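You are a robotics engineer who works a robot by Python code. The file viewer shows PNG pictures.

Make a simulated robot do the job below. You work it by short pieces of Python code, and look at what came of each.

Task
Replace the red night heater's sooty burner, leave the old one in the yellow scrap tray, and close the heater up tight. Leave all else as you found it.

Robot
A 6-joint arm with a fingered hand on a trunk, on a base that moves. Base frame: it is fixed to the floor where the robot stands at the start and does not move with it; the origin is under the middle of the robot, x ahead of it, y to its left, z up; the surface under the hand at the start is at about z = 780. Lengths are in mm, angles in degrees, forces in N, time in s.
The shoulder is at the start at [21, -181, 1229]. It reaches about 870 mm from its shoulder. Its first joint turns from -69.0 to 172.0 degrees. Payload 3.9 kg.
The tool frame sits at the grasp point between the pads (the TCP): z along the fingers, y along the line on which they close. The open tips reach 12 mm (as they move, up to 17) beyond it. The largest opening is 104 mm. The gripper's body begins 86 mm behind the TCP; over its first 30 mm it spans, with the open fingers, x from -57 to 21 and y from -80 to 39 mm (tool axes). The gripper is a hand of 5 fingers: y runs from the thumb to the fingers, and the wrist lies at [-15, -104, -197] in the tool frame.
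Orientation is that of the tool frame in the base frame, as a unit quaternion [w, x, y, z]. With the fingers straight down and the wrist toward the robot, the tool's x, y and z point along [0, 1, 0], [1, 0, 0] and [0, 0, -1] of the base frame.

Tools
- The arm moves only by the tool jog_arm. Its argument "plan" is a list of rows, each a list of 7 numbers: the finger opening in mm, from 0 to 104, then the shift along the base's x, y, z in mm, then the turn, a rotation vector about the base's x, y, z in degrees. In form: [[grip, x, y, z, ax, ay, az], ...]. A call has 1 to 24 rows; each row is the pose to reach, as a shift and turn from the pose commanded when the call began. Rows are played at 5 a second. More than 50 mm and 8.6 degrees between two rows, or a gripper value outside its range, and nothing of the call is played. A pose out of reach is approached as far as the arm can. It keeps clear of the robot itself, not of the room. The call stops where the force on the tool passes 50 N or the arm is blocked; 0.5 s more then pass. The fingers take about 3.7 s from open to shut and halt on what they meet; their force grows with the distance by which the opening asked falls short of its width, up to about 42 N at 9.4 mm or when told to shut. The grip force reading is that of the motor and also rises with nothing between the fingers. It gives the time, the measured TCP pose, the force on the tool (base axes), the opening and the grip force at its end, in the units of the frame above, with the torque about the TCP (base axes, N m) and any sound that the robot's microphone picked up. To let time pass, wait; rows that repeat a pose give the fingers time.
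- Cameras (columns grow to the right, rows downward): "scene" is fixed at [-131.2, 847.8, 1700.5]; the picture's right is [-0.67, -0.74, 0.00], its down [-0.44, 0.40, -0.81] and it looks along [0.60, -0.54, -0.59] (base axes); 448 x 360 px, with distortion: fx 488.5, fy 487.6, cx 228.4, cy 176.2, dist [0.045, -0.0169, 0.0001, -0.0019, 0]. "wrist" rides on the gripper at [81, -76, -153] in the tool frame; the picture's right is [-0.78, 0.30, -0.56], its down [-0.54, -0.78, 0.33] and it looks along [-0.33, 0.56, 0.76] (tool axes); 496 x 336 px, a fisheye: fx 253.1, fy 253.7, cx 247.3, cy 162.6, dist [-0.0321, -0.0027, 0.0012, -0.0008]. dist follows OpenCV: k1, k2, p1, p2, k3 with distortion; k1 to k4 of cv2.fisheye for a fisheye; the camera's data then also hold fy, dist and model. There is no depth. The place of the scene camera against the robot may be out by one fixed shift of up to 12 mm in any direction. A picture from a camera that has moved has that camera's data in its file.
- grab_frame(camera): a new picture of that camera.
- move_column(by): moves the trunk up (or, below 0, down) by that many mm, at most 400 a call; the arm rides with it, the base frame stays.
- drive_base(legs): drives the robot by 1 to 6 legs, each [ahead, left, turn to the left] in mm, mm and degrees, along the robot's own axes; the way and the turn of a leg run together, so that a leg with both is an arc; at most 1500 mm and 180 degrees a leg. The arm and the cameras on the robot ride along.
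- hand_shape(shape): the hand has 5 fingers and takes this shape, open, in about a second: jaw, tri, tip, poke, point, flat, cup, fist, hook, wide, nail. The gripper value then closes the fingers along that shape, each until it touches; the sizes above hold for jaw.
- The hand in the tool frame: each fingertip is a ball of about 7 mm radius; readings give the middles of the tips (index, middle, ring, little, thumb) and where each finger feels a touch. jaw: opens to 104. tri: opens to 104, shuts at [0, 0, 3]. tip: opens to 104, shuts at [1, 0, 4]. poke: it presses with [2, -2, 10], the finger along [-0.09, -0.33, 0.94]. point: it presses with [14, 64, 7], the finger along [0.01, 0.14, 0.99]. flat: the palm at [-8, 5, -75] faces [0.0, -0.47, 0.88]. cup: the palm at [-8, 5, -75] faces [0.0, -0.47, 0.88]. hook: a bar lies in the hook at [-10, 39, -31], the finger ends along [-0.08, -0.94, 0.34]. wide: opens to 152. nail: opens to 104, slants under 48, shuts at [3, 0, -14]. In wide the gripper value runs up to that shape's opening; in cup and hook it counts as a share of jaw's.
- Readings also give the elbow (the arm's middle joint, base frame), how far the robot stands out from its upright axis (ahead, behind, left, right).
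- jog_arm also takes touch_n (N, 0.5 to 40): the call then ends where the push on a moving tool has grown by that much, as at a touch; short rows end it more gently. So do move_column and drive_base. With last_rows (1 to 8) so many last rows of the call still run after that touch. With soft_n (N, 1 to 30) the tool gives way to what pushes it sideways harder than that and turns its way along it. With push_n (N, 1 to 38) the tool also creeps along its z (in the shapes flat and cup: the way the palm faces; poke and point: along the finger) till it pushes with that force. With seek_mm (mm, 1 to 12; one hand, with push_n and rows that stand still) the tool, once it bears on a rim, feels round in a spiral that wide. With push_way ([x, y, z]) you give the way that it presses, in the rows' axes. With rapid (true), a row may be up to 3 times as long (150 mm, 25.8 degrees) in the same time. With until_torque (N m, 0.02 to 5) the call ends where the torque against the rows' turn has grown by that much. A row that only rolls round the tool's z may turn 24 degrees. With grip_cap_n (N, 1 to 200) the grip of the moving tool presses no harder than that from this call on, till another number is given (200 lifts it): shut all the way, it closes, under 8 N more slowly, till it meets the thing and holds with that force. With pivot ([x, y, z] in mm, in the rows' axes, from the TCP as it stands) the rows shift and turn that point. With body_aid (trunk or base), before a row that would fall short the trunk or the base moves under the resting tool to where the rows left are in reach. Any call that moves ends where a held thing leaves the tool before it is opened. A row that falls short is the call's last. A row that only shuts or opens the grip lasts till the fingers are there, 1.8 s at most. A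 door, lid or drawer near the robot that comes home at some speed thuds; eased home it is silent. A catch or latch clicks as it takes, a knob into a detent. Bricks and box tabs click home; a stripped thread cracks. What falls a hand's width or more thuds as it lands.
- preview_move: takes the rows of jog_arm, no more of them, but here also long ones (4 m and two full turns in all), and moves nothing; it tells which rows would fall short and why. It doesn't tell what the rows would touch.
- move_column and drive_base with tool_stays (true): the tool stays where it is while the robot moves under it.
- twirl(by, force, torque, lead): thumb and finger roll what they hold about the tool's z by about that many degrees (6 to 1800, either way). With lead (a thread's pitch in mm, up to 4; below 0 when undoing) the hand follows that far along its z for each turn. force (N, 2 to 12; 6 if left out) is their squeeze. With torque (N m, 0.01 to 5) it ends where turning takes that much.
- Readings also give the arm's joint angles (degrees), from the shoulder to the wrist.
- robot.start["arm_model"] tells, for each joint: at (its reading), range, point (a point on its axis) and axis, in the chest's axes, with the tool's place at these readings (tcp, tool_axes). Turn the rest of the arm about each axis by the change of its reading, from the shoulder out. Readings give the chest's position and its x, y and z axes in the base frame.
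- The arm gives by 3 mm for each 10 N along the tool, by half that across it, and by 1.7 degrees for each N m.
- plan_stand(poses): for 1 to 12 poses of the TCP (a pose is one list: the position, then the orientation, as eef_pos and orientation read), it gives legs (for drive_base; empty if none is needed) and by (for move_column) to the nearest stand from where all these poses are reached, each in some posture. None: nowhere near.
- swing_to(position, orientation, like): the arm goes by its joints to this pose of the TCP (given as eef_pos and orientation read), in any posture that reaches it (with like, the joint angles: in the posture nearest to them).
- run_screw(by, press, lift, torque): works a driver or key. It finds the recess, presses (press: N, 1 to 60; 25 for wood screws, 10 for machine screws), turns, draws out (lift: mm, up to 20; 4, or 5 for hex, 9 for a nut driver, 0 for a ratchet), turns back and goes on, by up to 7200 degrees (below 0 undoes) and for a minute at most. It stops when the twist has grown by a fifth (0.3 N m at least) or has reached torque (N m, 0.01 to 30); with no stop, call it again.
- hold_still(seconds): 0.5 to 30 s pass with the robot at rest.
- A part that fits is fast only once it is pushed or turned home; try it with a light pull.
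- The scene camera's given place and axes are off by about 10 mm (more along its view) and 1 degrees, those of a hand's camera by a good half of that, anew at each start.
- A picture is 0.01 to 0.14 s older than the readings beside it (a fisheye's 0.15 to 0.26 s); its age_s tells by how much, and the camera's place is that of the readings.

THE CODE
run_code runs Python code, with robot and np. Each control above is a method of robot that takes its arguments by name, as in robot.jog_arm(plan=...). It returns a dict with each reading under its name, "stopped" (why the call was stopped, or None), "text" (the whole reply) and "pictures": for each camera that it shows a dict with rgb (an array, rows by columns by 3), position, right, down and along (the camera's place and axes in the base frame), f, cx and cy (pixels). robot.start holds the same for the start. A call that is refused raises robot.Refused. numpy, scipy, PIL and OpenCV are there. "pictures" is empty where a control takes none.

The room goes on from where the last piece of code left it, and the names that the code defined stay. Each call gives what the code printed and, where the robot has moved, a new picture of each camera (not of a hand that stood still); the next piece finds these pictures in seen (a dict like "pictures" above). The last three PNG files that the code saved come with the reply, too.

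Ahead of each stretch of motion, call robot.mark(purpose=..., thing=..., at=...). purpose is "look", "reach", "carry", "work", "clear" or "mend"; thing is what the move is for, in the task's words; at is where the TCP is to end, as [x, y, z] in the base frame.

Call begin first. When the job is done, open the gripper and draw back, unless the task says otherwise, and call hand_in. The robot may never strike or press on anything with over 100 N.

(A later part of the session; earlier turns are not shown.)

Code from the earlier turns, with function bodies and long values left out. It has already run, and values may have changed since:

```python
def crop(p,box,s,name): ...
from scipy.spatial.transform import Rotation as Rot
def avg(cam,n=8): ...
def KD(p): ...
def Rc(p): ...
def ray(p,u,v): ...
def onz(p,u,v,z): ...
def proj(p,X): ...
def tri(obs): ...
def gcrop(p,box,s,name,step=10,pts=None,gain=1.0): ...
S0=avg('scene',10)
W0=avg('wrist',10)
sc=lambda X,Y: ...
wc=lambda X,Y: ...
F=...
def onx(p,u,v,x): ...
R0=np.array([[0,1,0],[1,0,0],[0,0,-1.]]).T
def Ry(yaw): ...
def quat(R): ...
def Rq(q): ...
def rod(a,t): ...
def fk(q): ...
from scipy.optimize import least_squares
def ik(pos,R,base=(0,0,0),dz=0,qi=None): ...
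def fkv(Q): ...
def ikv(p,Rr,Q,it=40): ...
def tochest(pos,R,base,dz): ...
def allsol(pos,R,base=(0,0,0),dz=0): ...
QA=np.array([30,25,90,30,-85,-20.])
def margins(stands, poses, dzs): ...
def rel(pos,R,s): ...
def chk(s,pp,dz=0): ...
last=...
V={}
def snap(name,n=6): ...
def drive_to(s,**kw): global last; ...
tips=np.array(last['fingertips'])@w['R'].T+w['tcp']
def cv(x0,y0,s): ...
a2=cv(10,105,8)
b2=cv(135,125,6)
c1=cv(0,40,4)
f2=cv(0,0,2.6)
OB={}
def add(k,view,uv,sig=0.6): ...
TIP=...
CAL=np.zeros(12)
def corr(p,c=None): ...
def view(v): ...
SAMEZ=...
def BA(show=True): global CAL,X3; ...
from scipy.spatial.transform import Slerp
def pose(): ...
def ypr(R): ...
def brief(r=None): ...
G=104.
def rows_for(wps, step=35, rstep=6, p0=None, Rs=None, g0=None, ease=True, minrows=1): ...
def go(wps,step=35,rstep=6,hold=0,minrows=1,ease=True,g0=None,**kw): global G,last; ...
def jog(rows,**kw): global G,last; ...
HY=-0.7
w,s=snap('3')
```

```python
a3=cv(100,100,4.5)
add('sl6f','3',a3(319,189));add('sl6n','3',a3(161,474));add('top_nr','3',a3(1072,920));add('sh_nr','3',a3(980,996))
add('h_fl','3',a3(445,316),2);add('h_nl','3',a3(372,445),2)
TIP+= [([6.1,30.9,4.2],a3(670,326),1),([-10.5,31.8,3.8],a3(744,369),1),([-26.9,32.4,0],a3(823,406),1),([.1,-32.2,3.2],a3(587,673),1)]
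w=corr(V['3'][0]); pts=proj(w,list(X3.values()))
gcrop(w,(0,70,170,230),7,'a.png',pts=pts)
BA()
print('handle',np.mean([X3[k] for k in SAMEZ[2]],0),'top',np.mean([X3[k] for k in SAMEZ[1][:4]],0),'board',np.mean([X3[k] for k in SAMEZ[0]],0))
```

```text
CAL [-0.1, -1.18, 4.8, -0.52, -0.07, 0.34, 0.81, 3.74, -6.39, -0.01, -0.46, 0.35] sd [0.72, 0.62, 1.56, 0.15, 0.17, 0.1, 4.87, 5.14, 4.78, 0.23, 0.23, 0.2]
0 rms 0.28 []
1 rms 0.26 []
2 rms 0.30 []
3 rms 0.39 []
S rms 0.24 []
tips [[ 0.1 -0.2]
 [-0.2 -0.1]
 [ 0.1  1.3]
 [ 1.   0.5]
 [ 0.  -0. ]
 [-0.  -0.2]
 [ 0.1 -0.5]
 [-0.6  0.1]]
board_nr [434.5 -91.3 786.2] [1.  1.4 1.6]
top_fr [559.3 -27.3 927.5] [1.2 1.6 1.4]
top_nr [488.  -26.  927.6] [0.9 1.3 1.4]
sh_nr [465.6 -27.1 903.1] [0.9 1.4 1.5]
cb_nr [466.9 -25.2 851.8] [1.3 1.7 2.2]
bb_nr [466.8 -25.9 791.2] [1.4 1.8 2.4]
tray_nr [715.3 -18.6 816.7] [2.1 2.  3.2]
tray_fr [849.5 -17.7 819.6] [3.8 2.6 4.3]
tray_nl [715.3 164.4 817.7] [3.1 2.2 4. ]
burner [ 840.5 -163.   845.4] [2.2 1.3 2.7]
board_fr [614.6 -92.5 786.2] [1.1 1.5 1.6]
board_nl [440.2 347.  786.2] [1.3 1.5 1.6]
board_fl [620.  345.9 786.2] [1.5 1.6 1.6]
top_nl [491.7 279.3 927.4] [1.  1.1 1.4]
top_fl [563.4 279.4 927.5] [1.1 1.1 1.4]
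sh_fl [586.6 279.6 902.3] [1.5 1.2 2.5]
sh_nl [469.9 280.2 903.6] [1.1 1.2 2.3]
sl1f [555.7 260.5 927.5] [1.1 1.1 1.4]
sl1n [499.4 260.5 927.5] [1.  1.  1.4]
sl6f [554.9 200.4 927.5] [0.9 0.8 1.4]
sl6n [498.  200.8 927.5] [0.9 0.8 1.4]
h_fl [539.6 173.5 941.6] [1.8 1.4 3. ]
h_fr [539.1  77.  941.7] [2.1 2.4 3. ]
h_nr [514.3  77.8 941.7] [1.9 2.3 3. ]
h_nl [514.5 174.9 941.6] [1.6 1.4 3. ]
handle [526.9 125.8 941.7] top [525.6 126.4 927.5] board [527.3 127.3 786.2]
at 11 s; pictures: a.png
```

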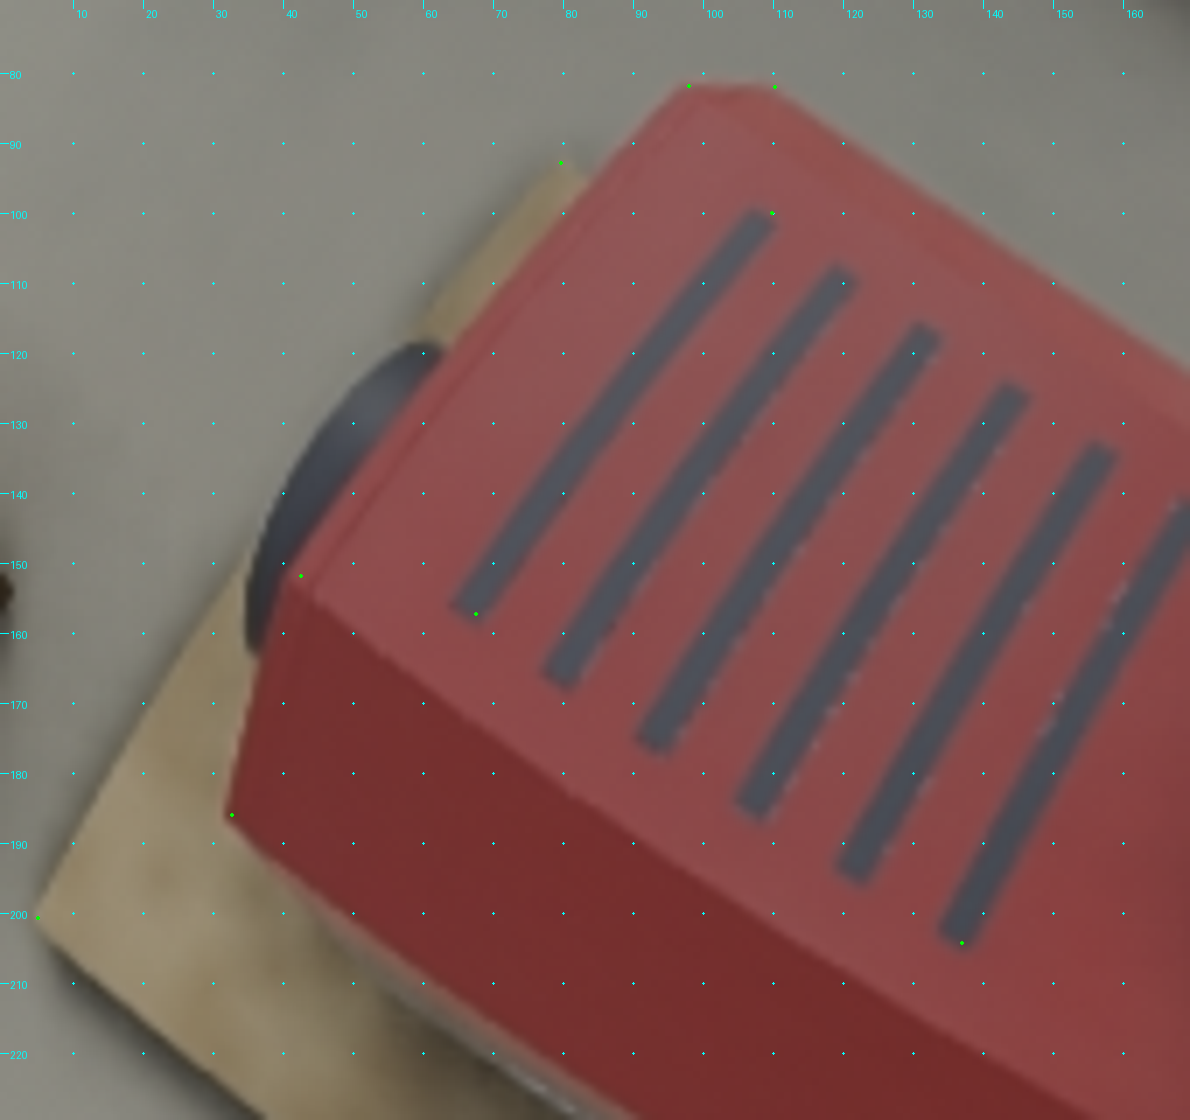

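```python
b3=cv(0,70,7)
for k,xy in {'top_fl':(686,83),'sh_fl':(773,84),'sl1f':(767,212),'sl1n':(461,615),'top_nl':(292,574),'sh_nl':(222,819),'board_nl':(33,918)}.items(): add(k,'3',b3(*xy))
go([((527.2,130,939.7),Ry(HY),42)],step=4,touch_n=4)
jog([[0,0,0,0,0,0,0]]*2)
w,s=snap('cover_grip')
gcrop(w,(100,100,360,330),4.5,'a.png')
```

```text
time: 12.4; eef_pos: [527.2, 131.2, 941.6]; force: [-1.3, 0.1, 1.6]; wrist_torque: [0.0, -0.02, 0.02]; gripper_width: 41.9; grasp_force: 0.0; fingertips: [[5.7, 26.7, 4.1], [-10.8, 27.9, 3.8], [-27.7, 29.1, 0.0], [-42.4, 29.8, -13.0], [-0.4, -28.8, 2.6]]; touch: [[10.3, 29.0, 11.7], -, -, -, [4.0, -33.3, 11.8]]; joint angles: [40.0, -0.3, 0.0, 85.8, -15.5, -89.1, 21.0]; joints allow a turn about the tool's z of: [90.0, -120.0] | yaw,tilt (-0.57, [0.08, 0.08]) | stopped: None
time: 14.4; eef_pos: [527.4, 130.7, 941.8]; force: [2.3, -0.4, 1.3]; mean force: [0.61, -0.18, 2.05]; wrist_torque: [0.09, 0.08, 0.11]; gripper_width: 14.5; grasp_force: 42.2; fingertips: [[6.9, 14.2, 3.4], [-10.0, 14.1, 3.9], [-27.8, 13.7, -0.2], [-43.5, 11.5, -12.0], [0.9, -21.5, 2.7]]; touch: [[7.0, 9.7, 4.3], [-10.5, 9.7, 3.8], [-27.0, 9.9, -0.2], [-46.0, 9.7, -4.8], [1.6, -17.1, 2.6]]; joint angles: [39.9, -0.3, 0.0, 85.9, -15.3, -89.1, 20.8]; joints allow a turn about the tool's z of: [90.0, -120.0] | yaw,tilt (-0.49, [0.16, -0.0]) | stopped: None
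at 14 s; pictures: scene, wrist, a.png
```

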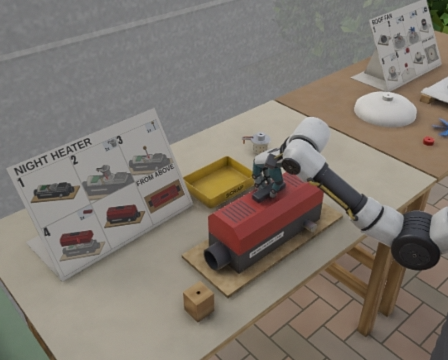

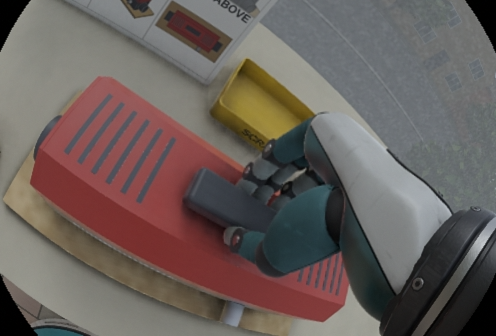

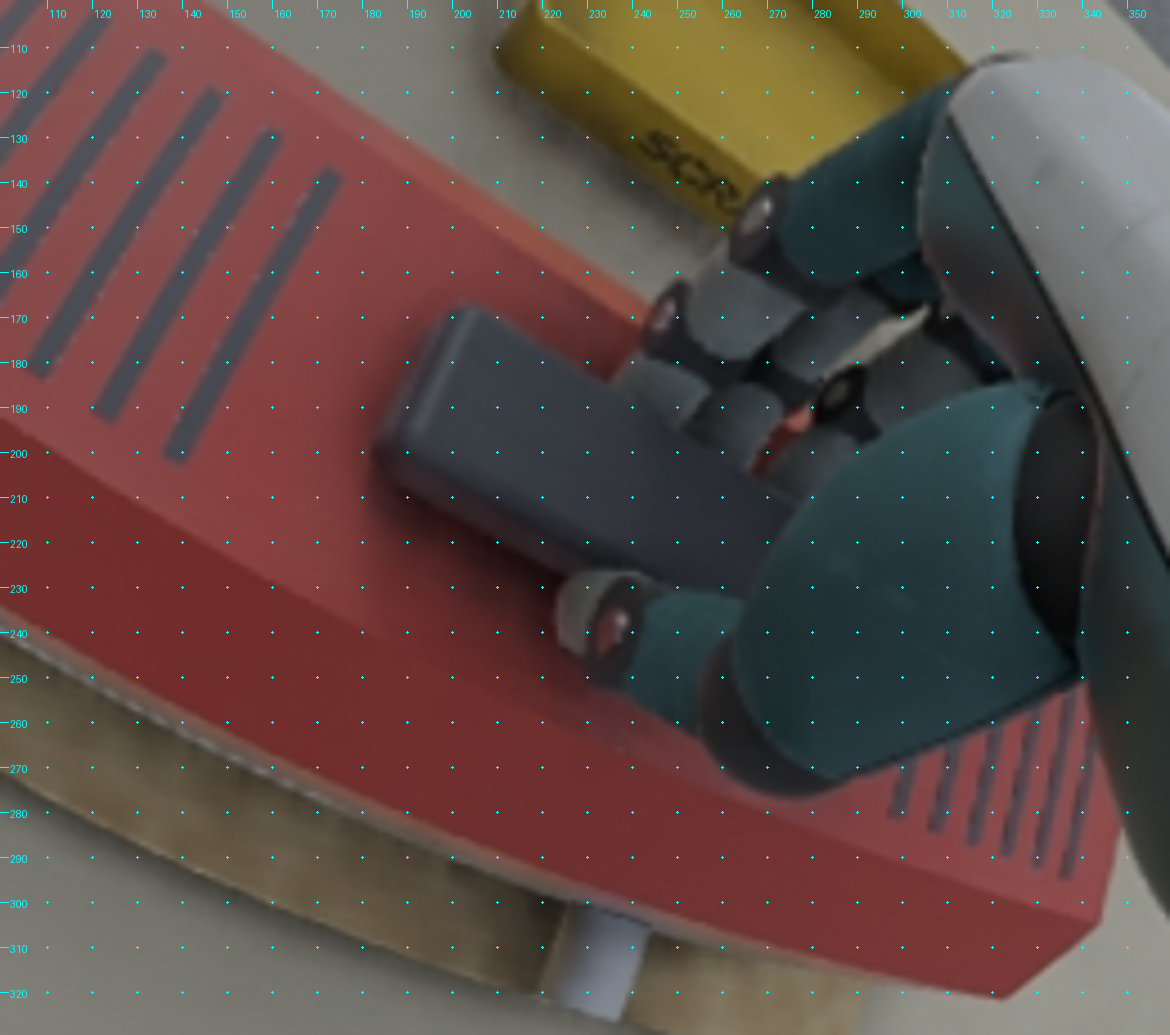

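```python
COV_GRIP=pose()
robot.mark(purpose='work',thing="night heater's cover",at=[527,131,960])
jog([[0,0,0,z,0,0,0] for z in (1.5,3,5,7,9,11,13,15,18)])
w,s=snap('cover_up1')
gcrop(s,(175,130,350,310),6,'a.png')
```

```text
time: 16.7; eef_pos: [526.2, 130.4, 957.9]; force: [0.0, 0.1, -2.3]; wrist_torque: [0.02, 0.0, 0.05]; gripper_width: 13.2; grasp_force: 42.0; fingertips: [[6.9, 14.2, 3.4], [-10.0, 14.1, 3.9], [-27.8, 13.7, -0.2], [-42.1, 7.7, -13.4], [0.9, -21.5, 2.7]]; touch: [[7.7, 10.1, 4.1], [-9.8, 9.5, 4.4], [-26.8, 8.7, 0.5], -, [0.9, -17.5, 3.3]]; joint angles: [41.4, -0.4, 0.0, 86.9, -15.6, -91.5, 20.4]; joints allow a turn about the tool's z of: [90.0, -120.0]; heard: pop | yaw,tilt (-0.81, [-0.16, 0.0]) | stopped: None
at 17 s; pictures: scene, wrist, a.png
```

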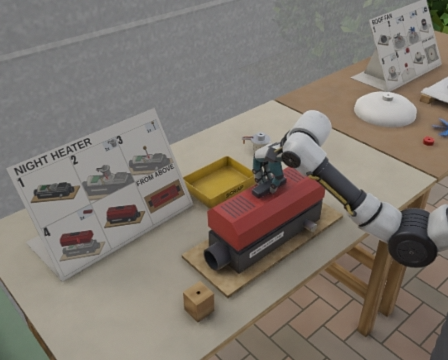

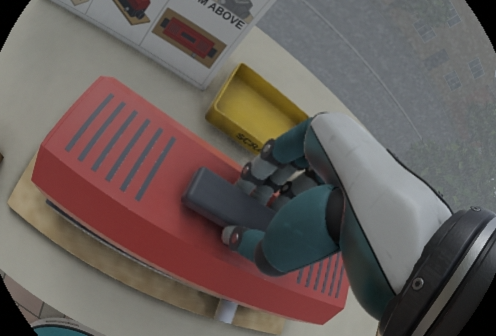

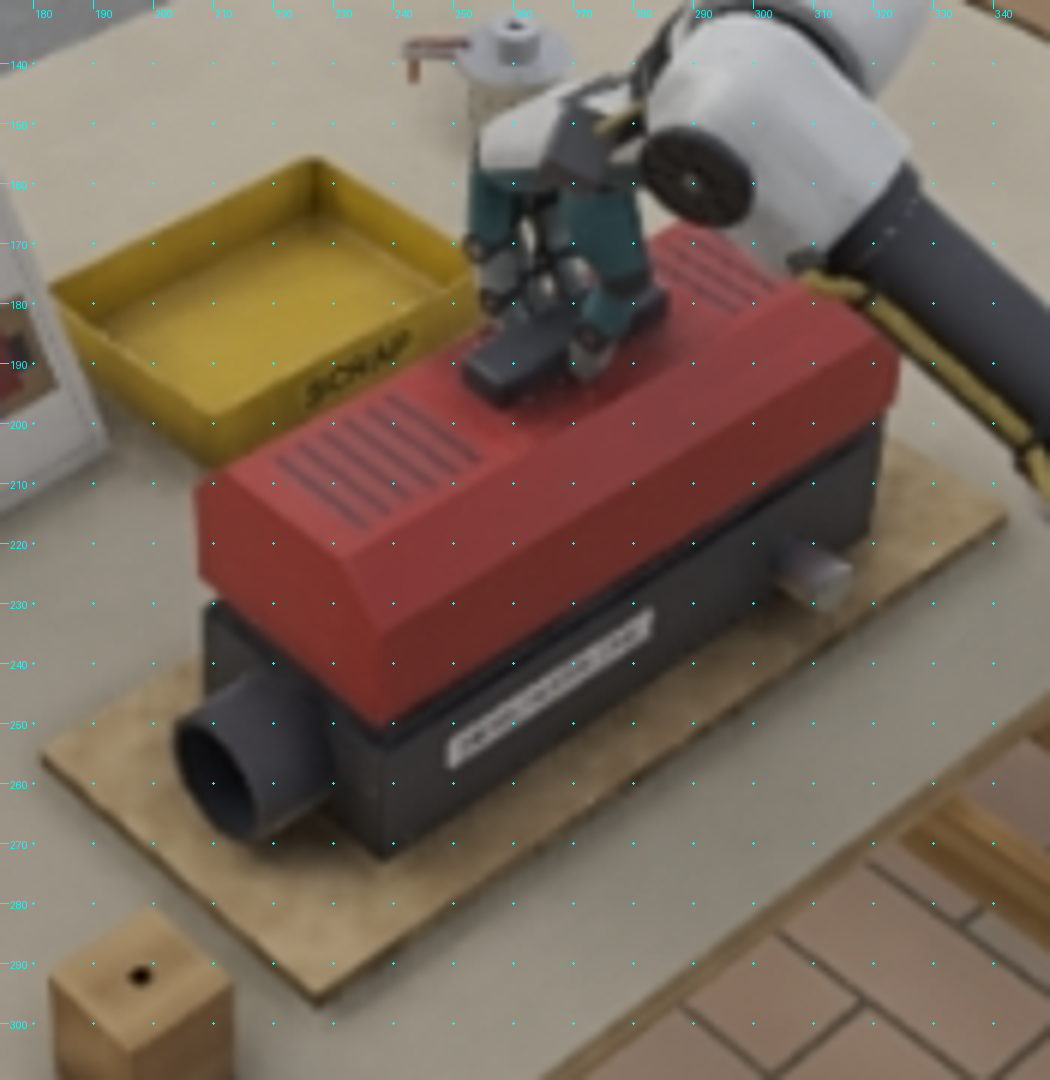

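```python
robot.mark(purpose='carry',thing="night heater's cover",at=[590,-275,870])
go([((526.4,130.4,1031),Ry(HY),0)],step=14)
w,s=snap('cover_up2')
if abs(last['force'][2]+2.3)<1.5 and last['grasp_force']>30:
    go([((555,-50,1031),Ry(-7),0),((585,-200,1012),Ry(-13),0),((590,-262,975),Ry(-15),0),((590,-275,935),Ry(-15),0),((590,-275,885),Ry(-15),0)],step=30)
    w,s=snap('cover_over')
gcrop(s,(175,130,350,310),6,'a.png')
```

```text
time: 18.5; eef_pos: [528.0, 129.3, 1029.6]; force: [0.0, -0.6, -2.0]; wrist_torque: [0.02, -0.03, 0.01]; gripper_width: 13.2; grasp_force: 42.0; fingertips: [[5.4, 13.6, 3.8], [-10.0, 14.1, 3.9], [-28.3, 14.2, 0.4], [-42.1, 7.7, -13.4], [0.9, -21.5, 2.7]]; touch: [[5.4, 9.7, 4.4], [-10.3, 9.8, 4.2], [-27.1, 8.8, -0.1], -, [1.6, -18.3, 3.4]]; joint angles: [49.3, -0.2, 0.0, 88.0, -15.6, -100.2, 18.0]; joints allow a turn about the tool's z of: [70.0, -100.0] | yaw,tilt (-0.81, [-0.16, 0.0]) | stopped: None
time: 24.0; eef_pos: [590.2, -273.4, 886.1]; force: [0.0, -0.2, -1.9]; wrist_torque: [-0.02, 0.03, -0.01]; gripper_width: 13.0; grasp_force: 41.7; fingertips: [[7.6, 13.4, 3.3], [-10.0, 14.1, 3.9], [-26.9, 14.0, 0.5], [-42.1, 7.7, -13.4], [-0.1, -21.6, 2.7]]; touch: [[7.1, 9.3, 3.5], [-10.2, 10.1, 3.8], [-27.3, 10.5, 0.6], -, [0.1, -17.6, 3.2]]; joint angles: [29.7, 48.4, 0.0, 63.9, 28.4, -63.6, 22.2]; joints allow a turn about the tool's z of: [60.0, -40.0] | yaw,tilt (-14.54, [0.3, -0.2]) | stopped: None
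at 24 s; pictures: scene, wrist, a.png
```

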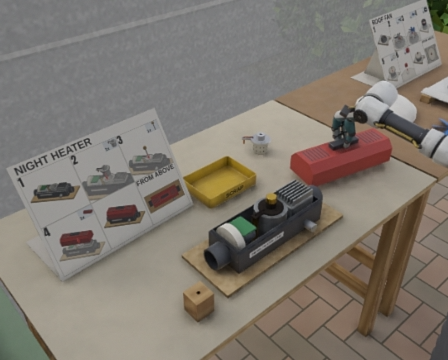

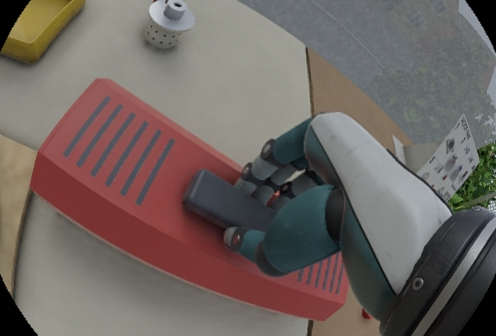

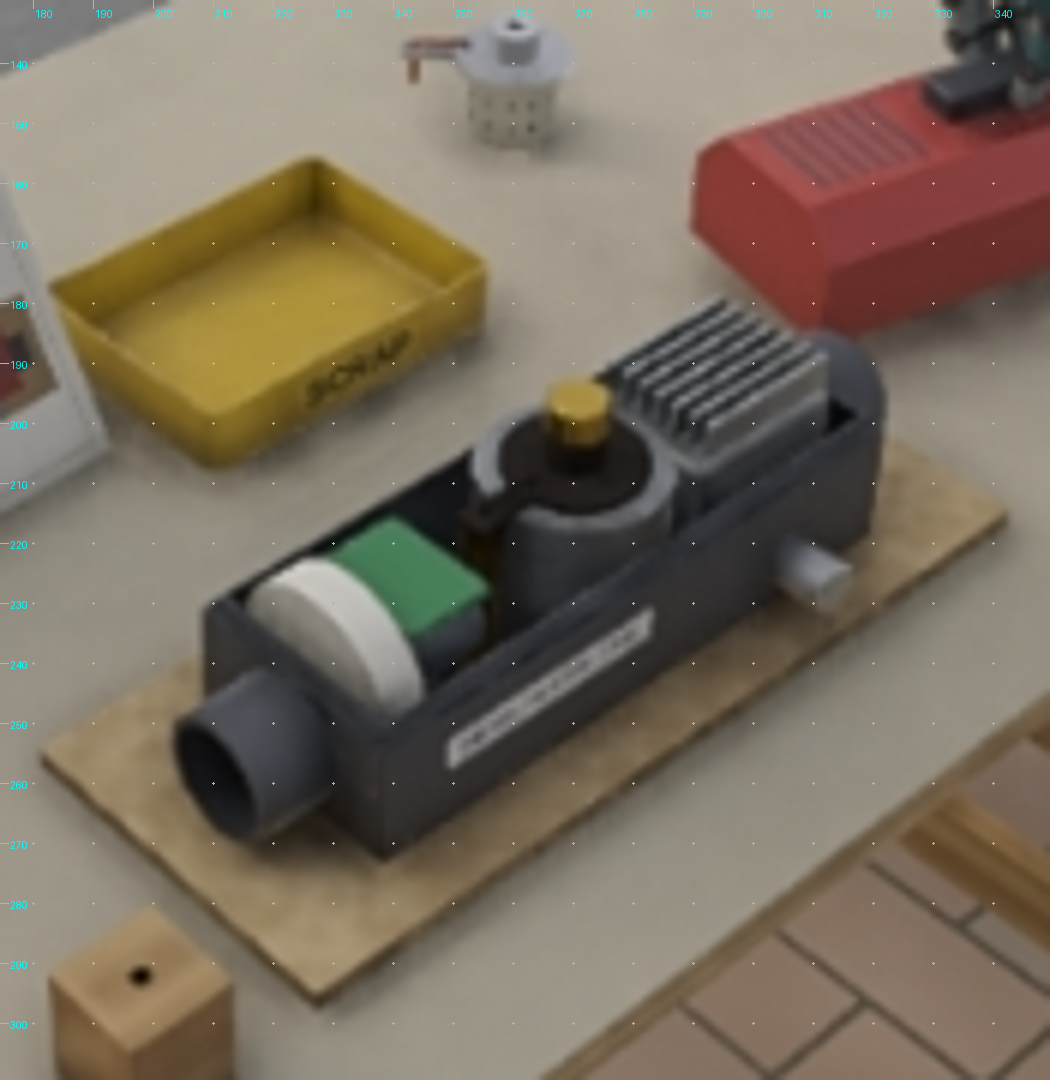

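```python
Ms=[]
for k in ('0','1','cover_grip'):
    w=V[k][0]; Ms.append((w['R'].T@(w['position']-w['tcp']),w['R'].T@Rc(w)))
for k in V:
    w=V[k][0]; print(k,w['R'].T@(w['position']-w['tcp']),np.degrees(Rot.from_matrix(Ms[0][1].T@w['R'].T@Rc(w)).as_rotvec()).round(2).tolist())
go([((590,-275,864),Ry(-15),0)],step=3,ease=False,touch_n=3)
w=robot.grab_frame(camera='wrist'); print(w.keys())
if last['pictures']:
    w=last['pictures']['wrist']; p,R=pose(); print(R.T@(w['position']-p))
```

```text
0 [  79.3  -76.7 -154.5] [0.0, 0.0, 0.0]
1 [  82.7  -76.3 -154.2] [0.06, 0.13, -0.03]
2 [  81.2  -76.  -151.8] [0.18, 0.19, 0.14]
3 [  81.2  -74.9 -153.4] [-0.01, 0.23, 0.12]
cover_grip [  79.7  -76.5 -153.5] [0.11, -0.01, 0.04]
cover_up1 [  81.1  -76.8 -152.8] [0.35, 0.04, 0.05]
cover_up2 [  81.4  -77.7 -153.4] [0.32, 0.15, 0.03]
cover_over [  81.6  -76.2 -152.7] [0.11, 0.2, 0.26]
time: 25.9; eef_pos: [590.2, -276.1, 867.1]; force: [1.0, 0.4, 1.1]; wrist_torque: [0.04, 0.0, 0.0]; gripper_width: 12.5; grasp_force: 42.1; fingertips: [[7.6, 13.4, 3.3], [-10.9, 13.4, 3.8], [-26.9, 14.0, 0.5], [-42.1, 7.7, -13.4], [-0.1, -21.6, 2.7]]; touch: [[7.1, 9.9, 4.2], [-10.8, 10.2, 4.4], [-26.3, 9.8, 1.0], -, [0.1, -18.7, 3.3]]; joint angles: [30.0, 47.0, 0.0, 60.7, 27.3, -60.8, 21.7]; joints allow a turn about the tool's z of: [60.0, -40.0] | yaw,tilt (-15.27, [0.3, -0.2]) | stopped: None
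dict_keys(['stopped', 'text', 'taken', 'pictures'])
at 26 s; pictures: scene, wrist
```

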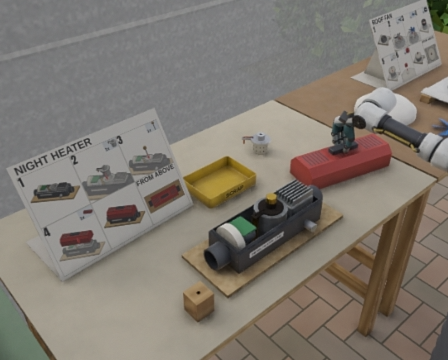

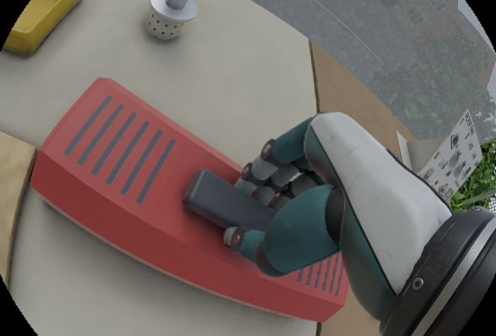

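```python
HIST=[(V[k][0]['tcp'],V[k][0]['R'],np.array(V[k][0]['position']),Rc(V[k][0])) for k in V]
def mount():
    Rm=Rot.from_matrix([h[1].T@h[3] for h in HIST]).mean().as_matrix()
    t=np.mean([(h[3]@Rm.T).T@(h[2]-h[0]) for h in HIST],0); return t,Rm
def note_pose():
    w=robot.grab_frame(camera='wrist')['pictures']['wrist']
    HIST.append((np.array(last['eef_pos']),Rq(last['orientation']),np.array(w['position']),Rc(w)))
note_pose()
MT,MR=mount(); print(MT,MR.round(3).tolist())
def tcp_of(w):
    R=Rc(w)@MR.T; return np.array(w['position'])-R@MT,R
def pose(): return tcp_of(robot.grab_frame(camera='wrist')['pictures']['wrist'])
for k in V:
    p,R=tcp_of(V[k][0]); print(k,p,ypr(R),V[k][0]['tcp'])
print(pose()[0],ypr(pose()[1]))
s=V['cover_over'][1]
gcrop(s,(240,180,300,240),16,'a.png',step=5,gain=1.6)
```

```text
[  81.1  -76.5 -153.3] [[-0.776, -0.535, -0.334], [0.295, -0.777, 0.557], [-0.557, 0.333, 0.761]]
0 [ 480.1 -312.6 1066.1] (0.02, [-0.11, 0.07]) [ 480.7 -310.9 1065.1]
1 [ 600.5 -281.3 1035.8] (-25.13, [0.29, -0.08]) [ 599.9 -282.5 1034.9]
2 [ 522.6  116.3 1034.1] (-0.37, [-0.31, -0.1]) [ 521.9  116.3 1035.5]
3 [527.9 129.5 949.5] (-0.72, [-0.04, -0.13]) [526.6 130.  949.3]
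cover_grip [527.2 129.5 941.8] (-0.43, [0.07, 0.05]) [527.4 130.7 941.8]
cover_up1 [526.5 130.9 957.4] (-0.64, [-0.04, 0.09]) [526.2 130.4 957.9]
cover_up2 [ 527.4  129.8 1029.9] (-0.68, [-0.01, -0.02]) [ 528.   129.3 1029.6]
cover_over [ 590.5 -273.1  885.6] (-14.72, [0.39, -0.21]) [ 590.2 -273.4  886.1]
[ 589.2 -275.2  867. ] (-15.29, [0.3, -0.06])
at 26 s; pictures: a.png
```

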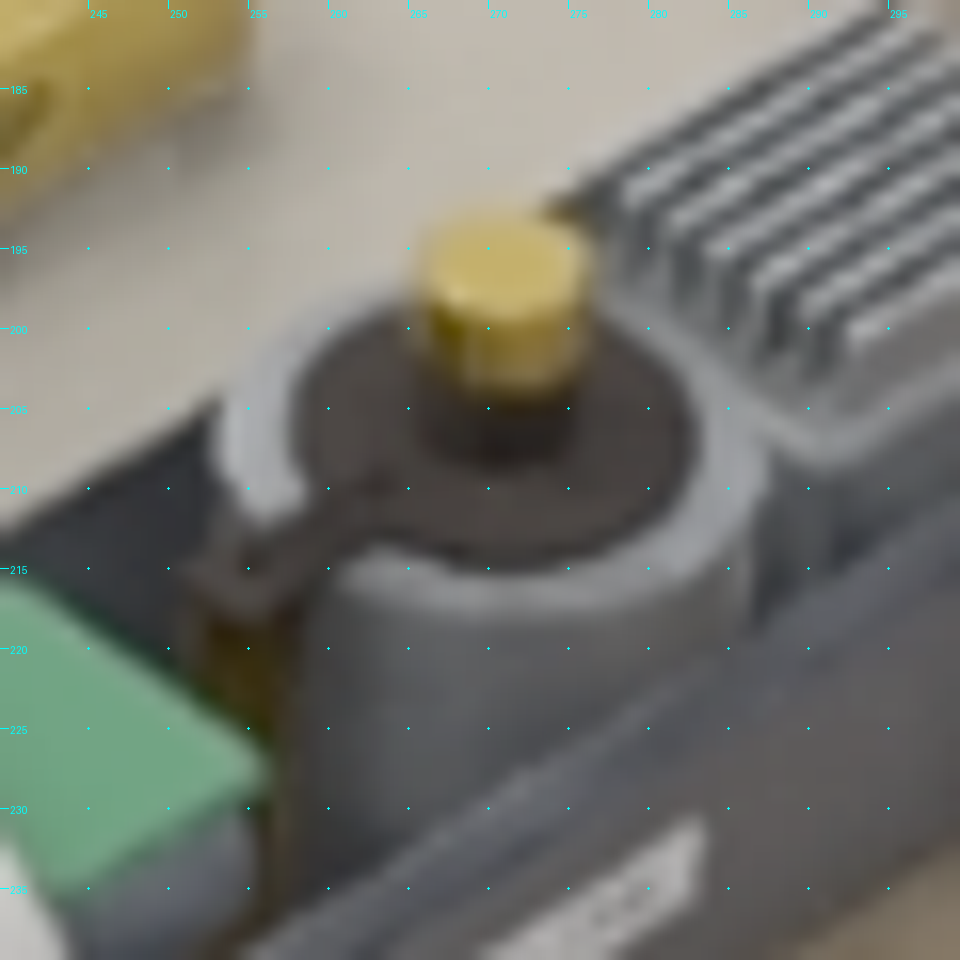

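```python
def pose():
    p,R=tcp_of(robot.grab_frame(camera='wrist')['pictures']['wrist'])
    return (p+np.array(last['eef_pos']))/2, Rot.from_matrix([R,Rq(last['orientation'])]).mean().as_matrix()
Sc=corr(S0)
print('knob top',onx(Sc,271,196.2,524.3),'flange',onx(Sc,270.5,207,524.3),'block hole',onz(Sc,*sc(163,963),840),'block foot',onz(Sc,*sc(160,1168),780), 'block corner',onz(Sc,*sc(157,1047),840))
snap('cover_down'); COV_DOWN=pose()
SA=(-130,125,45)
def unrel(pos,R,s):
    Rz=Rot.from_euler('z',s[2],degrees=True).as_matrix(); return Rz@pos+[s[0],s[1],0],Rz@R
def before(pos,R,s): return unrel(*rel(pos,R,s),last['robot x, y, heading'])
def qat(s,pp,dz=0):
    for v in pp:
        p,Rr,cp,ca=tochest(v[:3],Ry(v[3]),s,dz); Q,e,ps=ikv(p,Rr,QA[None],60); print(v,Q[0],e.round(0))
qat(SA,[(524,112,910,25),(524,112,1000,25),(462,415,940,45),(462,415,860,45)])
print(before((524,112,975),Ry(25),SA)[0])
```

```text
knob top [524.3 117.3 914.1] flange [524.3 117.  877.7] block hole [458.6 418.  840. ] block foot [435.2 441.8 780. ] block corner [433.8 440.6 840. ]
(524, 112, 910, 25) [ -1.8  60.  111.6  36.5 -68.   42.1] [0.]
(524, 112, 1000, 25) [  0.2  77.4 116.9  50.5 -69.3  50.3] [6.]
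(462, 415, 940, 45) [ 41.1  -2.2  85.7  -2.2 -87.5   0.2] [0.]
(462, 415, 860, 45) [ 35.4  -2.   79.4  -2.1 -75.5   0.4] [0.]
[ 463.3 -115.3  975. ]
at 26 s; pictures: none, as the robot has not moved
```

```python
for SA in ((-145,124,40),(-145,124,42),(-130,90,44),(-110,50,48)):
    print(SA); qat(SA,[(524,117,905,35),(524,117,985,35),(459,418,930,35),(459,418,850,35)]); print(before((524,117,970),Ry(35),SA)[0])
```

```text
(-145, 124, 40)
(524, 117, 905, 35) [ 16.   42.1 102.1  36.4 -76.4  13.1] [0.]
(524, 117, 985, 35) [ 22.7  47.4 107.   42.1 -85.9  16.7] [0.]
(459, 418, 930, 35) [ 44.8  -9.8  75.  -12.9 -80.9   7. ] [0.]
(459, 418, 850, 35) [ 40.   -9.   67.8 -12.9 -69.    8.8] [0.]
[497.8 -59.5 970. ]
(-145, 124, 42)
(524, 117, 905, 35) [ 11.4  47.9 103.8  39.4 -72.7  17.7] [0.]
(524, 117, 985, 35) [ 17.2  55.1 108.8  46.6 -80.6  21.9] [0.]
(459, 418, 930, 35) [ 43.7  -7.4  77.3 -11.7 -82.1   7.8] [0.]
(459, 418, 850, 35) [ 38.7  -6.9  70.2 -11.8 -70.1   9.6] [0.]
[491.1 -81.8 970. ]
(-130, 90, 44)
(524, 117, 905, 35) [ 10.9  45.1 106.9  35.  -75.6  21. ] [0.]
(524, 117, 985, 35) [ 17.2  52.1 112.   42.5 -84.1  25.2] [0.]
(459, 418, 930, 35) [ 44.7  -9.3  74.7 -14.9 -80.9  10.6] [0.]
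(459, 418, 850, 35) [ 39.9  -8.6  67.4 -15.  -69.   12.8] [0.]
[480.6 -66.9 970. ]
(-110, 50, 48)
(524, 117, 905, 35) [  7.3  45.8 111.4  31.7 -76.8  28.1] [0.]
(524, 117, 985, 35) [ 13.2  54.4 116.8  40.6 -84.5  33.1] [0.]
(459, 418, 930, 35) [ 45.3  -9.6  73.1 -17.6 -80.4  14.6] [0.]
(459, 418, 850, 35) [ 40.6  -8.9  65.7 -17.9 -68.6  17.5] [0.]
[463.2 -65.4 970. ]
at 26 s; pictures: none, as the robot has not moved
```

```python
SA=(-145.5,124,40)
p,R=pose()
robot.mark(purpose='clear',thing="night heater's cover",at=[590,-275,920])
jog([[40,0,0,0.8,0,0,0]])
pb,Rb=before((524,117,975),Ry(35),SA)
robot.mark(purpose='reach',thing="glow pin in the sooty burner",at=[524,117,909])
go([(p+[0,0,30],R,42),(p+[-15,35,75],Ry(-8),42),(pb,Rb,42)],step=25)
snap('4')
last=robot.hand_shape(shape='tri'); G=104; brief()
drive_to(SA)
w,s=snap('5')
gcrop(w,(60,110,330,336),4.5,'a.png',gain=1.4)
```

```text
time: 27.3; eef_pos: [588.8, -275.5, 864.4]; force: [-0.7, 0.6, -0.7]; wrist_torque: [0.02, -0.01, -0.01]; gripper_width: 37.6; grasp_force: 0.0; fingertips: [[5.5, 24.4, 3.0], [-10.5, 26.7, 2.7], [-27.7, 27.9, 0.9], [-43.4, 28.5, -12.3], [-0.1, -16.3, 1.6]]; touch: [[6.0, 17.5, 2.3], -, -, -, [0.2, -10.4, 1.0]]; joint angles: [30.1, 46.9, 0.0, 60.3, 27.4, -60.9, 21.5]; joints allow a turn about the tool's z of: [60.0, -40.0] | yaw,tilt (-15.27, [0.14, -0.18]) | stopped: None
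time: 31.6; eef_pos: [497.8, -59.7, 975.3]; force: [0.3, 0.7, -0.3]; wrist_torque: [0.0, -0.01, 0.0]; gripper_width: 40.3; grasp_force: 0.0; fingertips: [[5.5, 28.2, 4.2], [-11.1, 28.0, 4.0], [-27.7, 27.9, 0.9], [-43.0, 29.8, -12.5], [0.1, -29.4, 3.6]]; joint angles: [21.3, 47.0, 0.0, 108.3, 41.3, -85.7, 17.6]; joints allow a turn about the tool's z of: [80.0, -80.0] | yaw,tilt (19.7, [-0.09, 0.07]) | stopped: None
time: 32.5; eef_pos: [497.8, -59.6, 975.4]; force: [-0.1, -0.3, 0.0]; wrist_torque: [-0.03, 0.01, 0.0]; gripper_width: 97.9; grasp_force: 0.1; fingertips: [[7.7, 57.9, 3.5], [-9.3, 58.0, 3.8], [-25.2, -7.7, -50.4], [-37.0, -8.4, -56.1], [0.2, -58.9, 2.2]]; joint angles: [21.3, 47.0, 0.0, 108.3, 41.2, -85.7, 17.7] | yaw,tilt (19.54, [-0.09, 0.07]) | stopped: None
time: 34.0
eef_pos: [522.5, 116.3, 975.5]
orientation: [-0.001, 0.461, 0.888, 0.0]
force: [0.5, -0.3, 0.4]
wrist_torque: [0.01, 0.02, 0.0]
gripper_width: 98.0
grasp_force: 0.0
shape: tri
fingertips: [[7.7, 57.9, 3.5], [-9.3, 59.6, 3.6], [-25.1, -7.9, -54.9], [-36.4, -8.8, -61.3], [-0.1, -60.4, 1.4]]
joint angles: [21.3, 46.8, 0.0, 108.2, 41.1, -85.7, 17.6]
elbow: [226.3, -123.3, 1024.8]
trunk travel left (down, up): [-334.0, 123.0]
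robot x, y, heading: [-137.1, 124.1, 40.2]
stands out: [580.0, 312.0, 294.0, 501.0]
chest position: [-151.7, 107.5, 1229.6]
chest axes: [[0.7628, 0.6452, -0.0418], [-0.6457, 0.7636, 0.0037], [0.0344, 0.0242, 0.9991]]
at 34 s; pictures: scene, wrist, a.png
```

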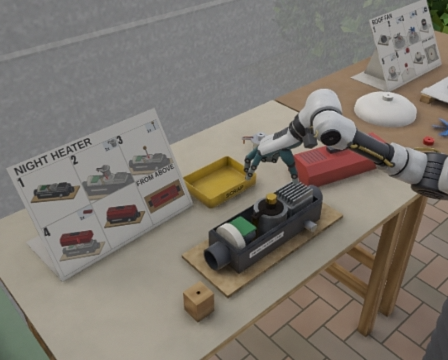

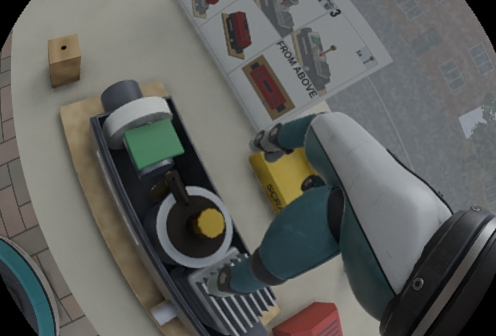

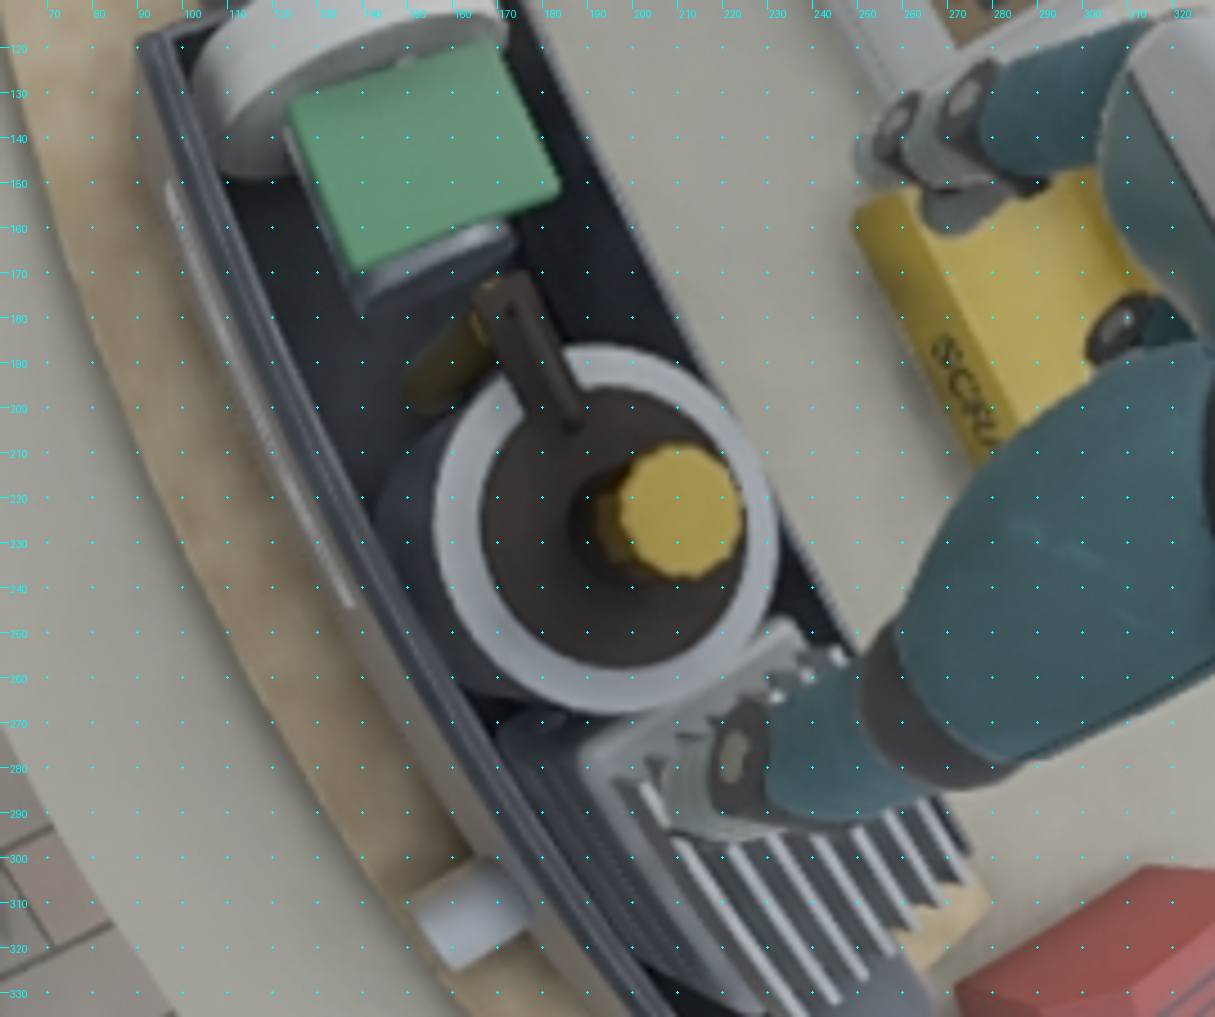

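```python
w=V['5'][0]
gcrop(w,(35,25,130,130),10,'a.png',step=5,gain=1.2)
gcrop(w,(270,0,400,110),9,'b.png',step=50,gain=1.5)
gcrop(V['4'][0],(0,0,330,336),3.6,'c.png',step=20,gain=1.3)
```

```text
at 34 s; pictures: a.png, b.png, c.png
```

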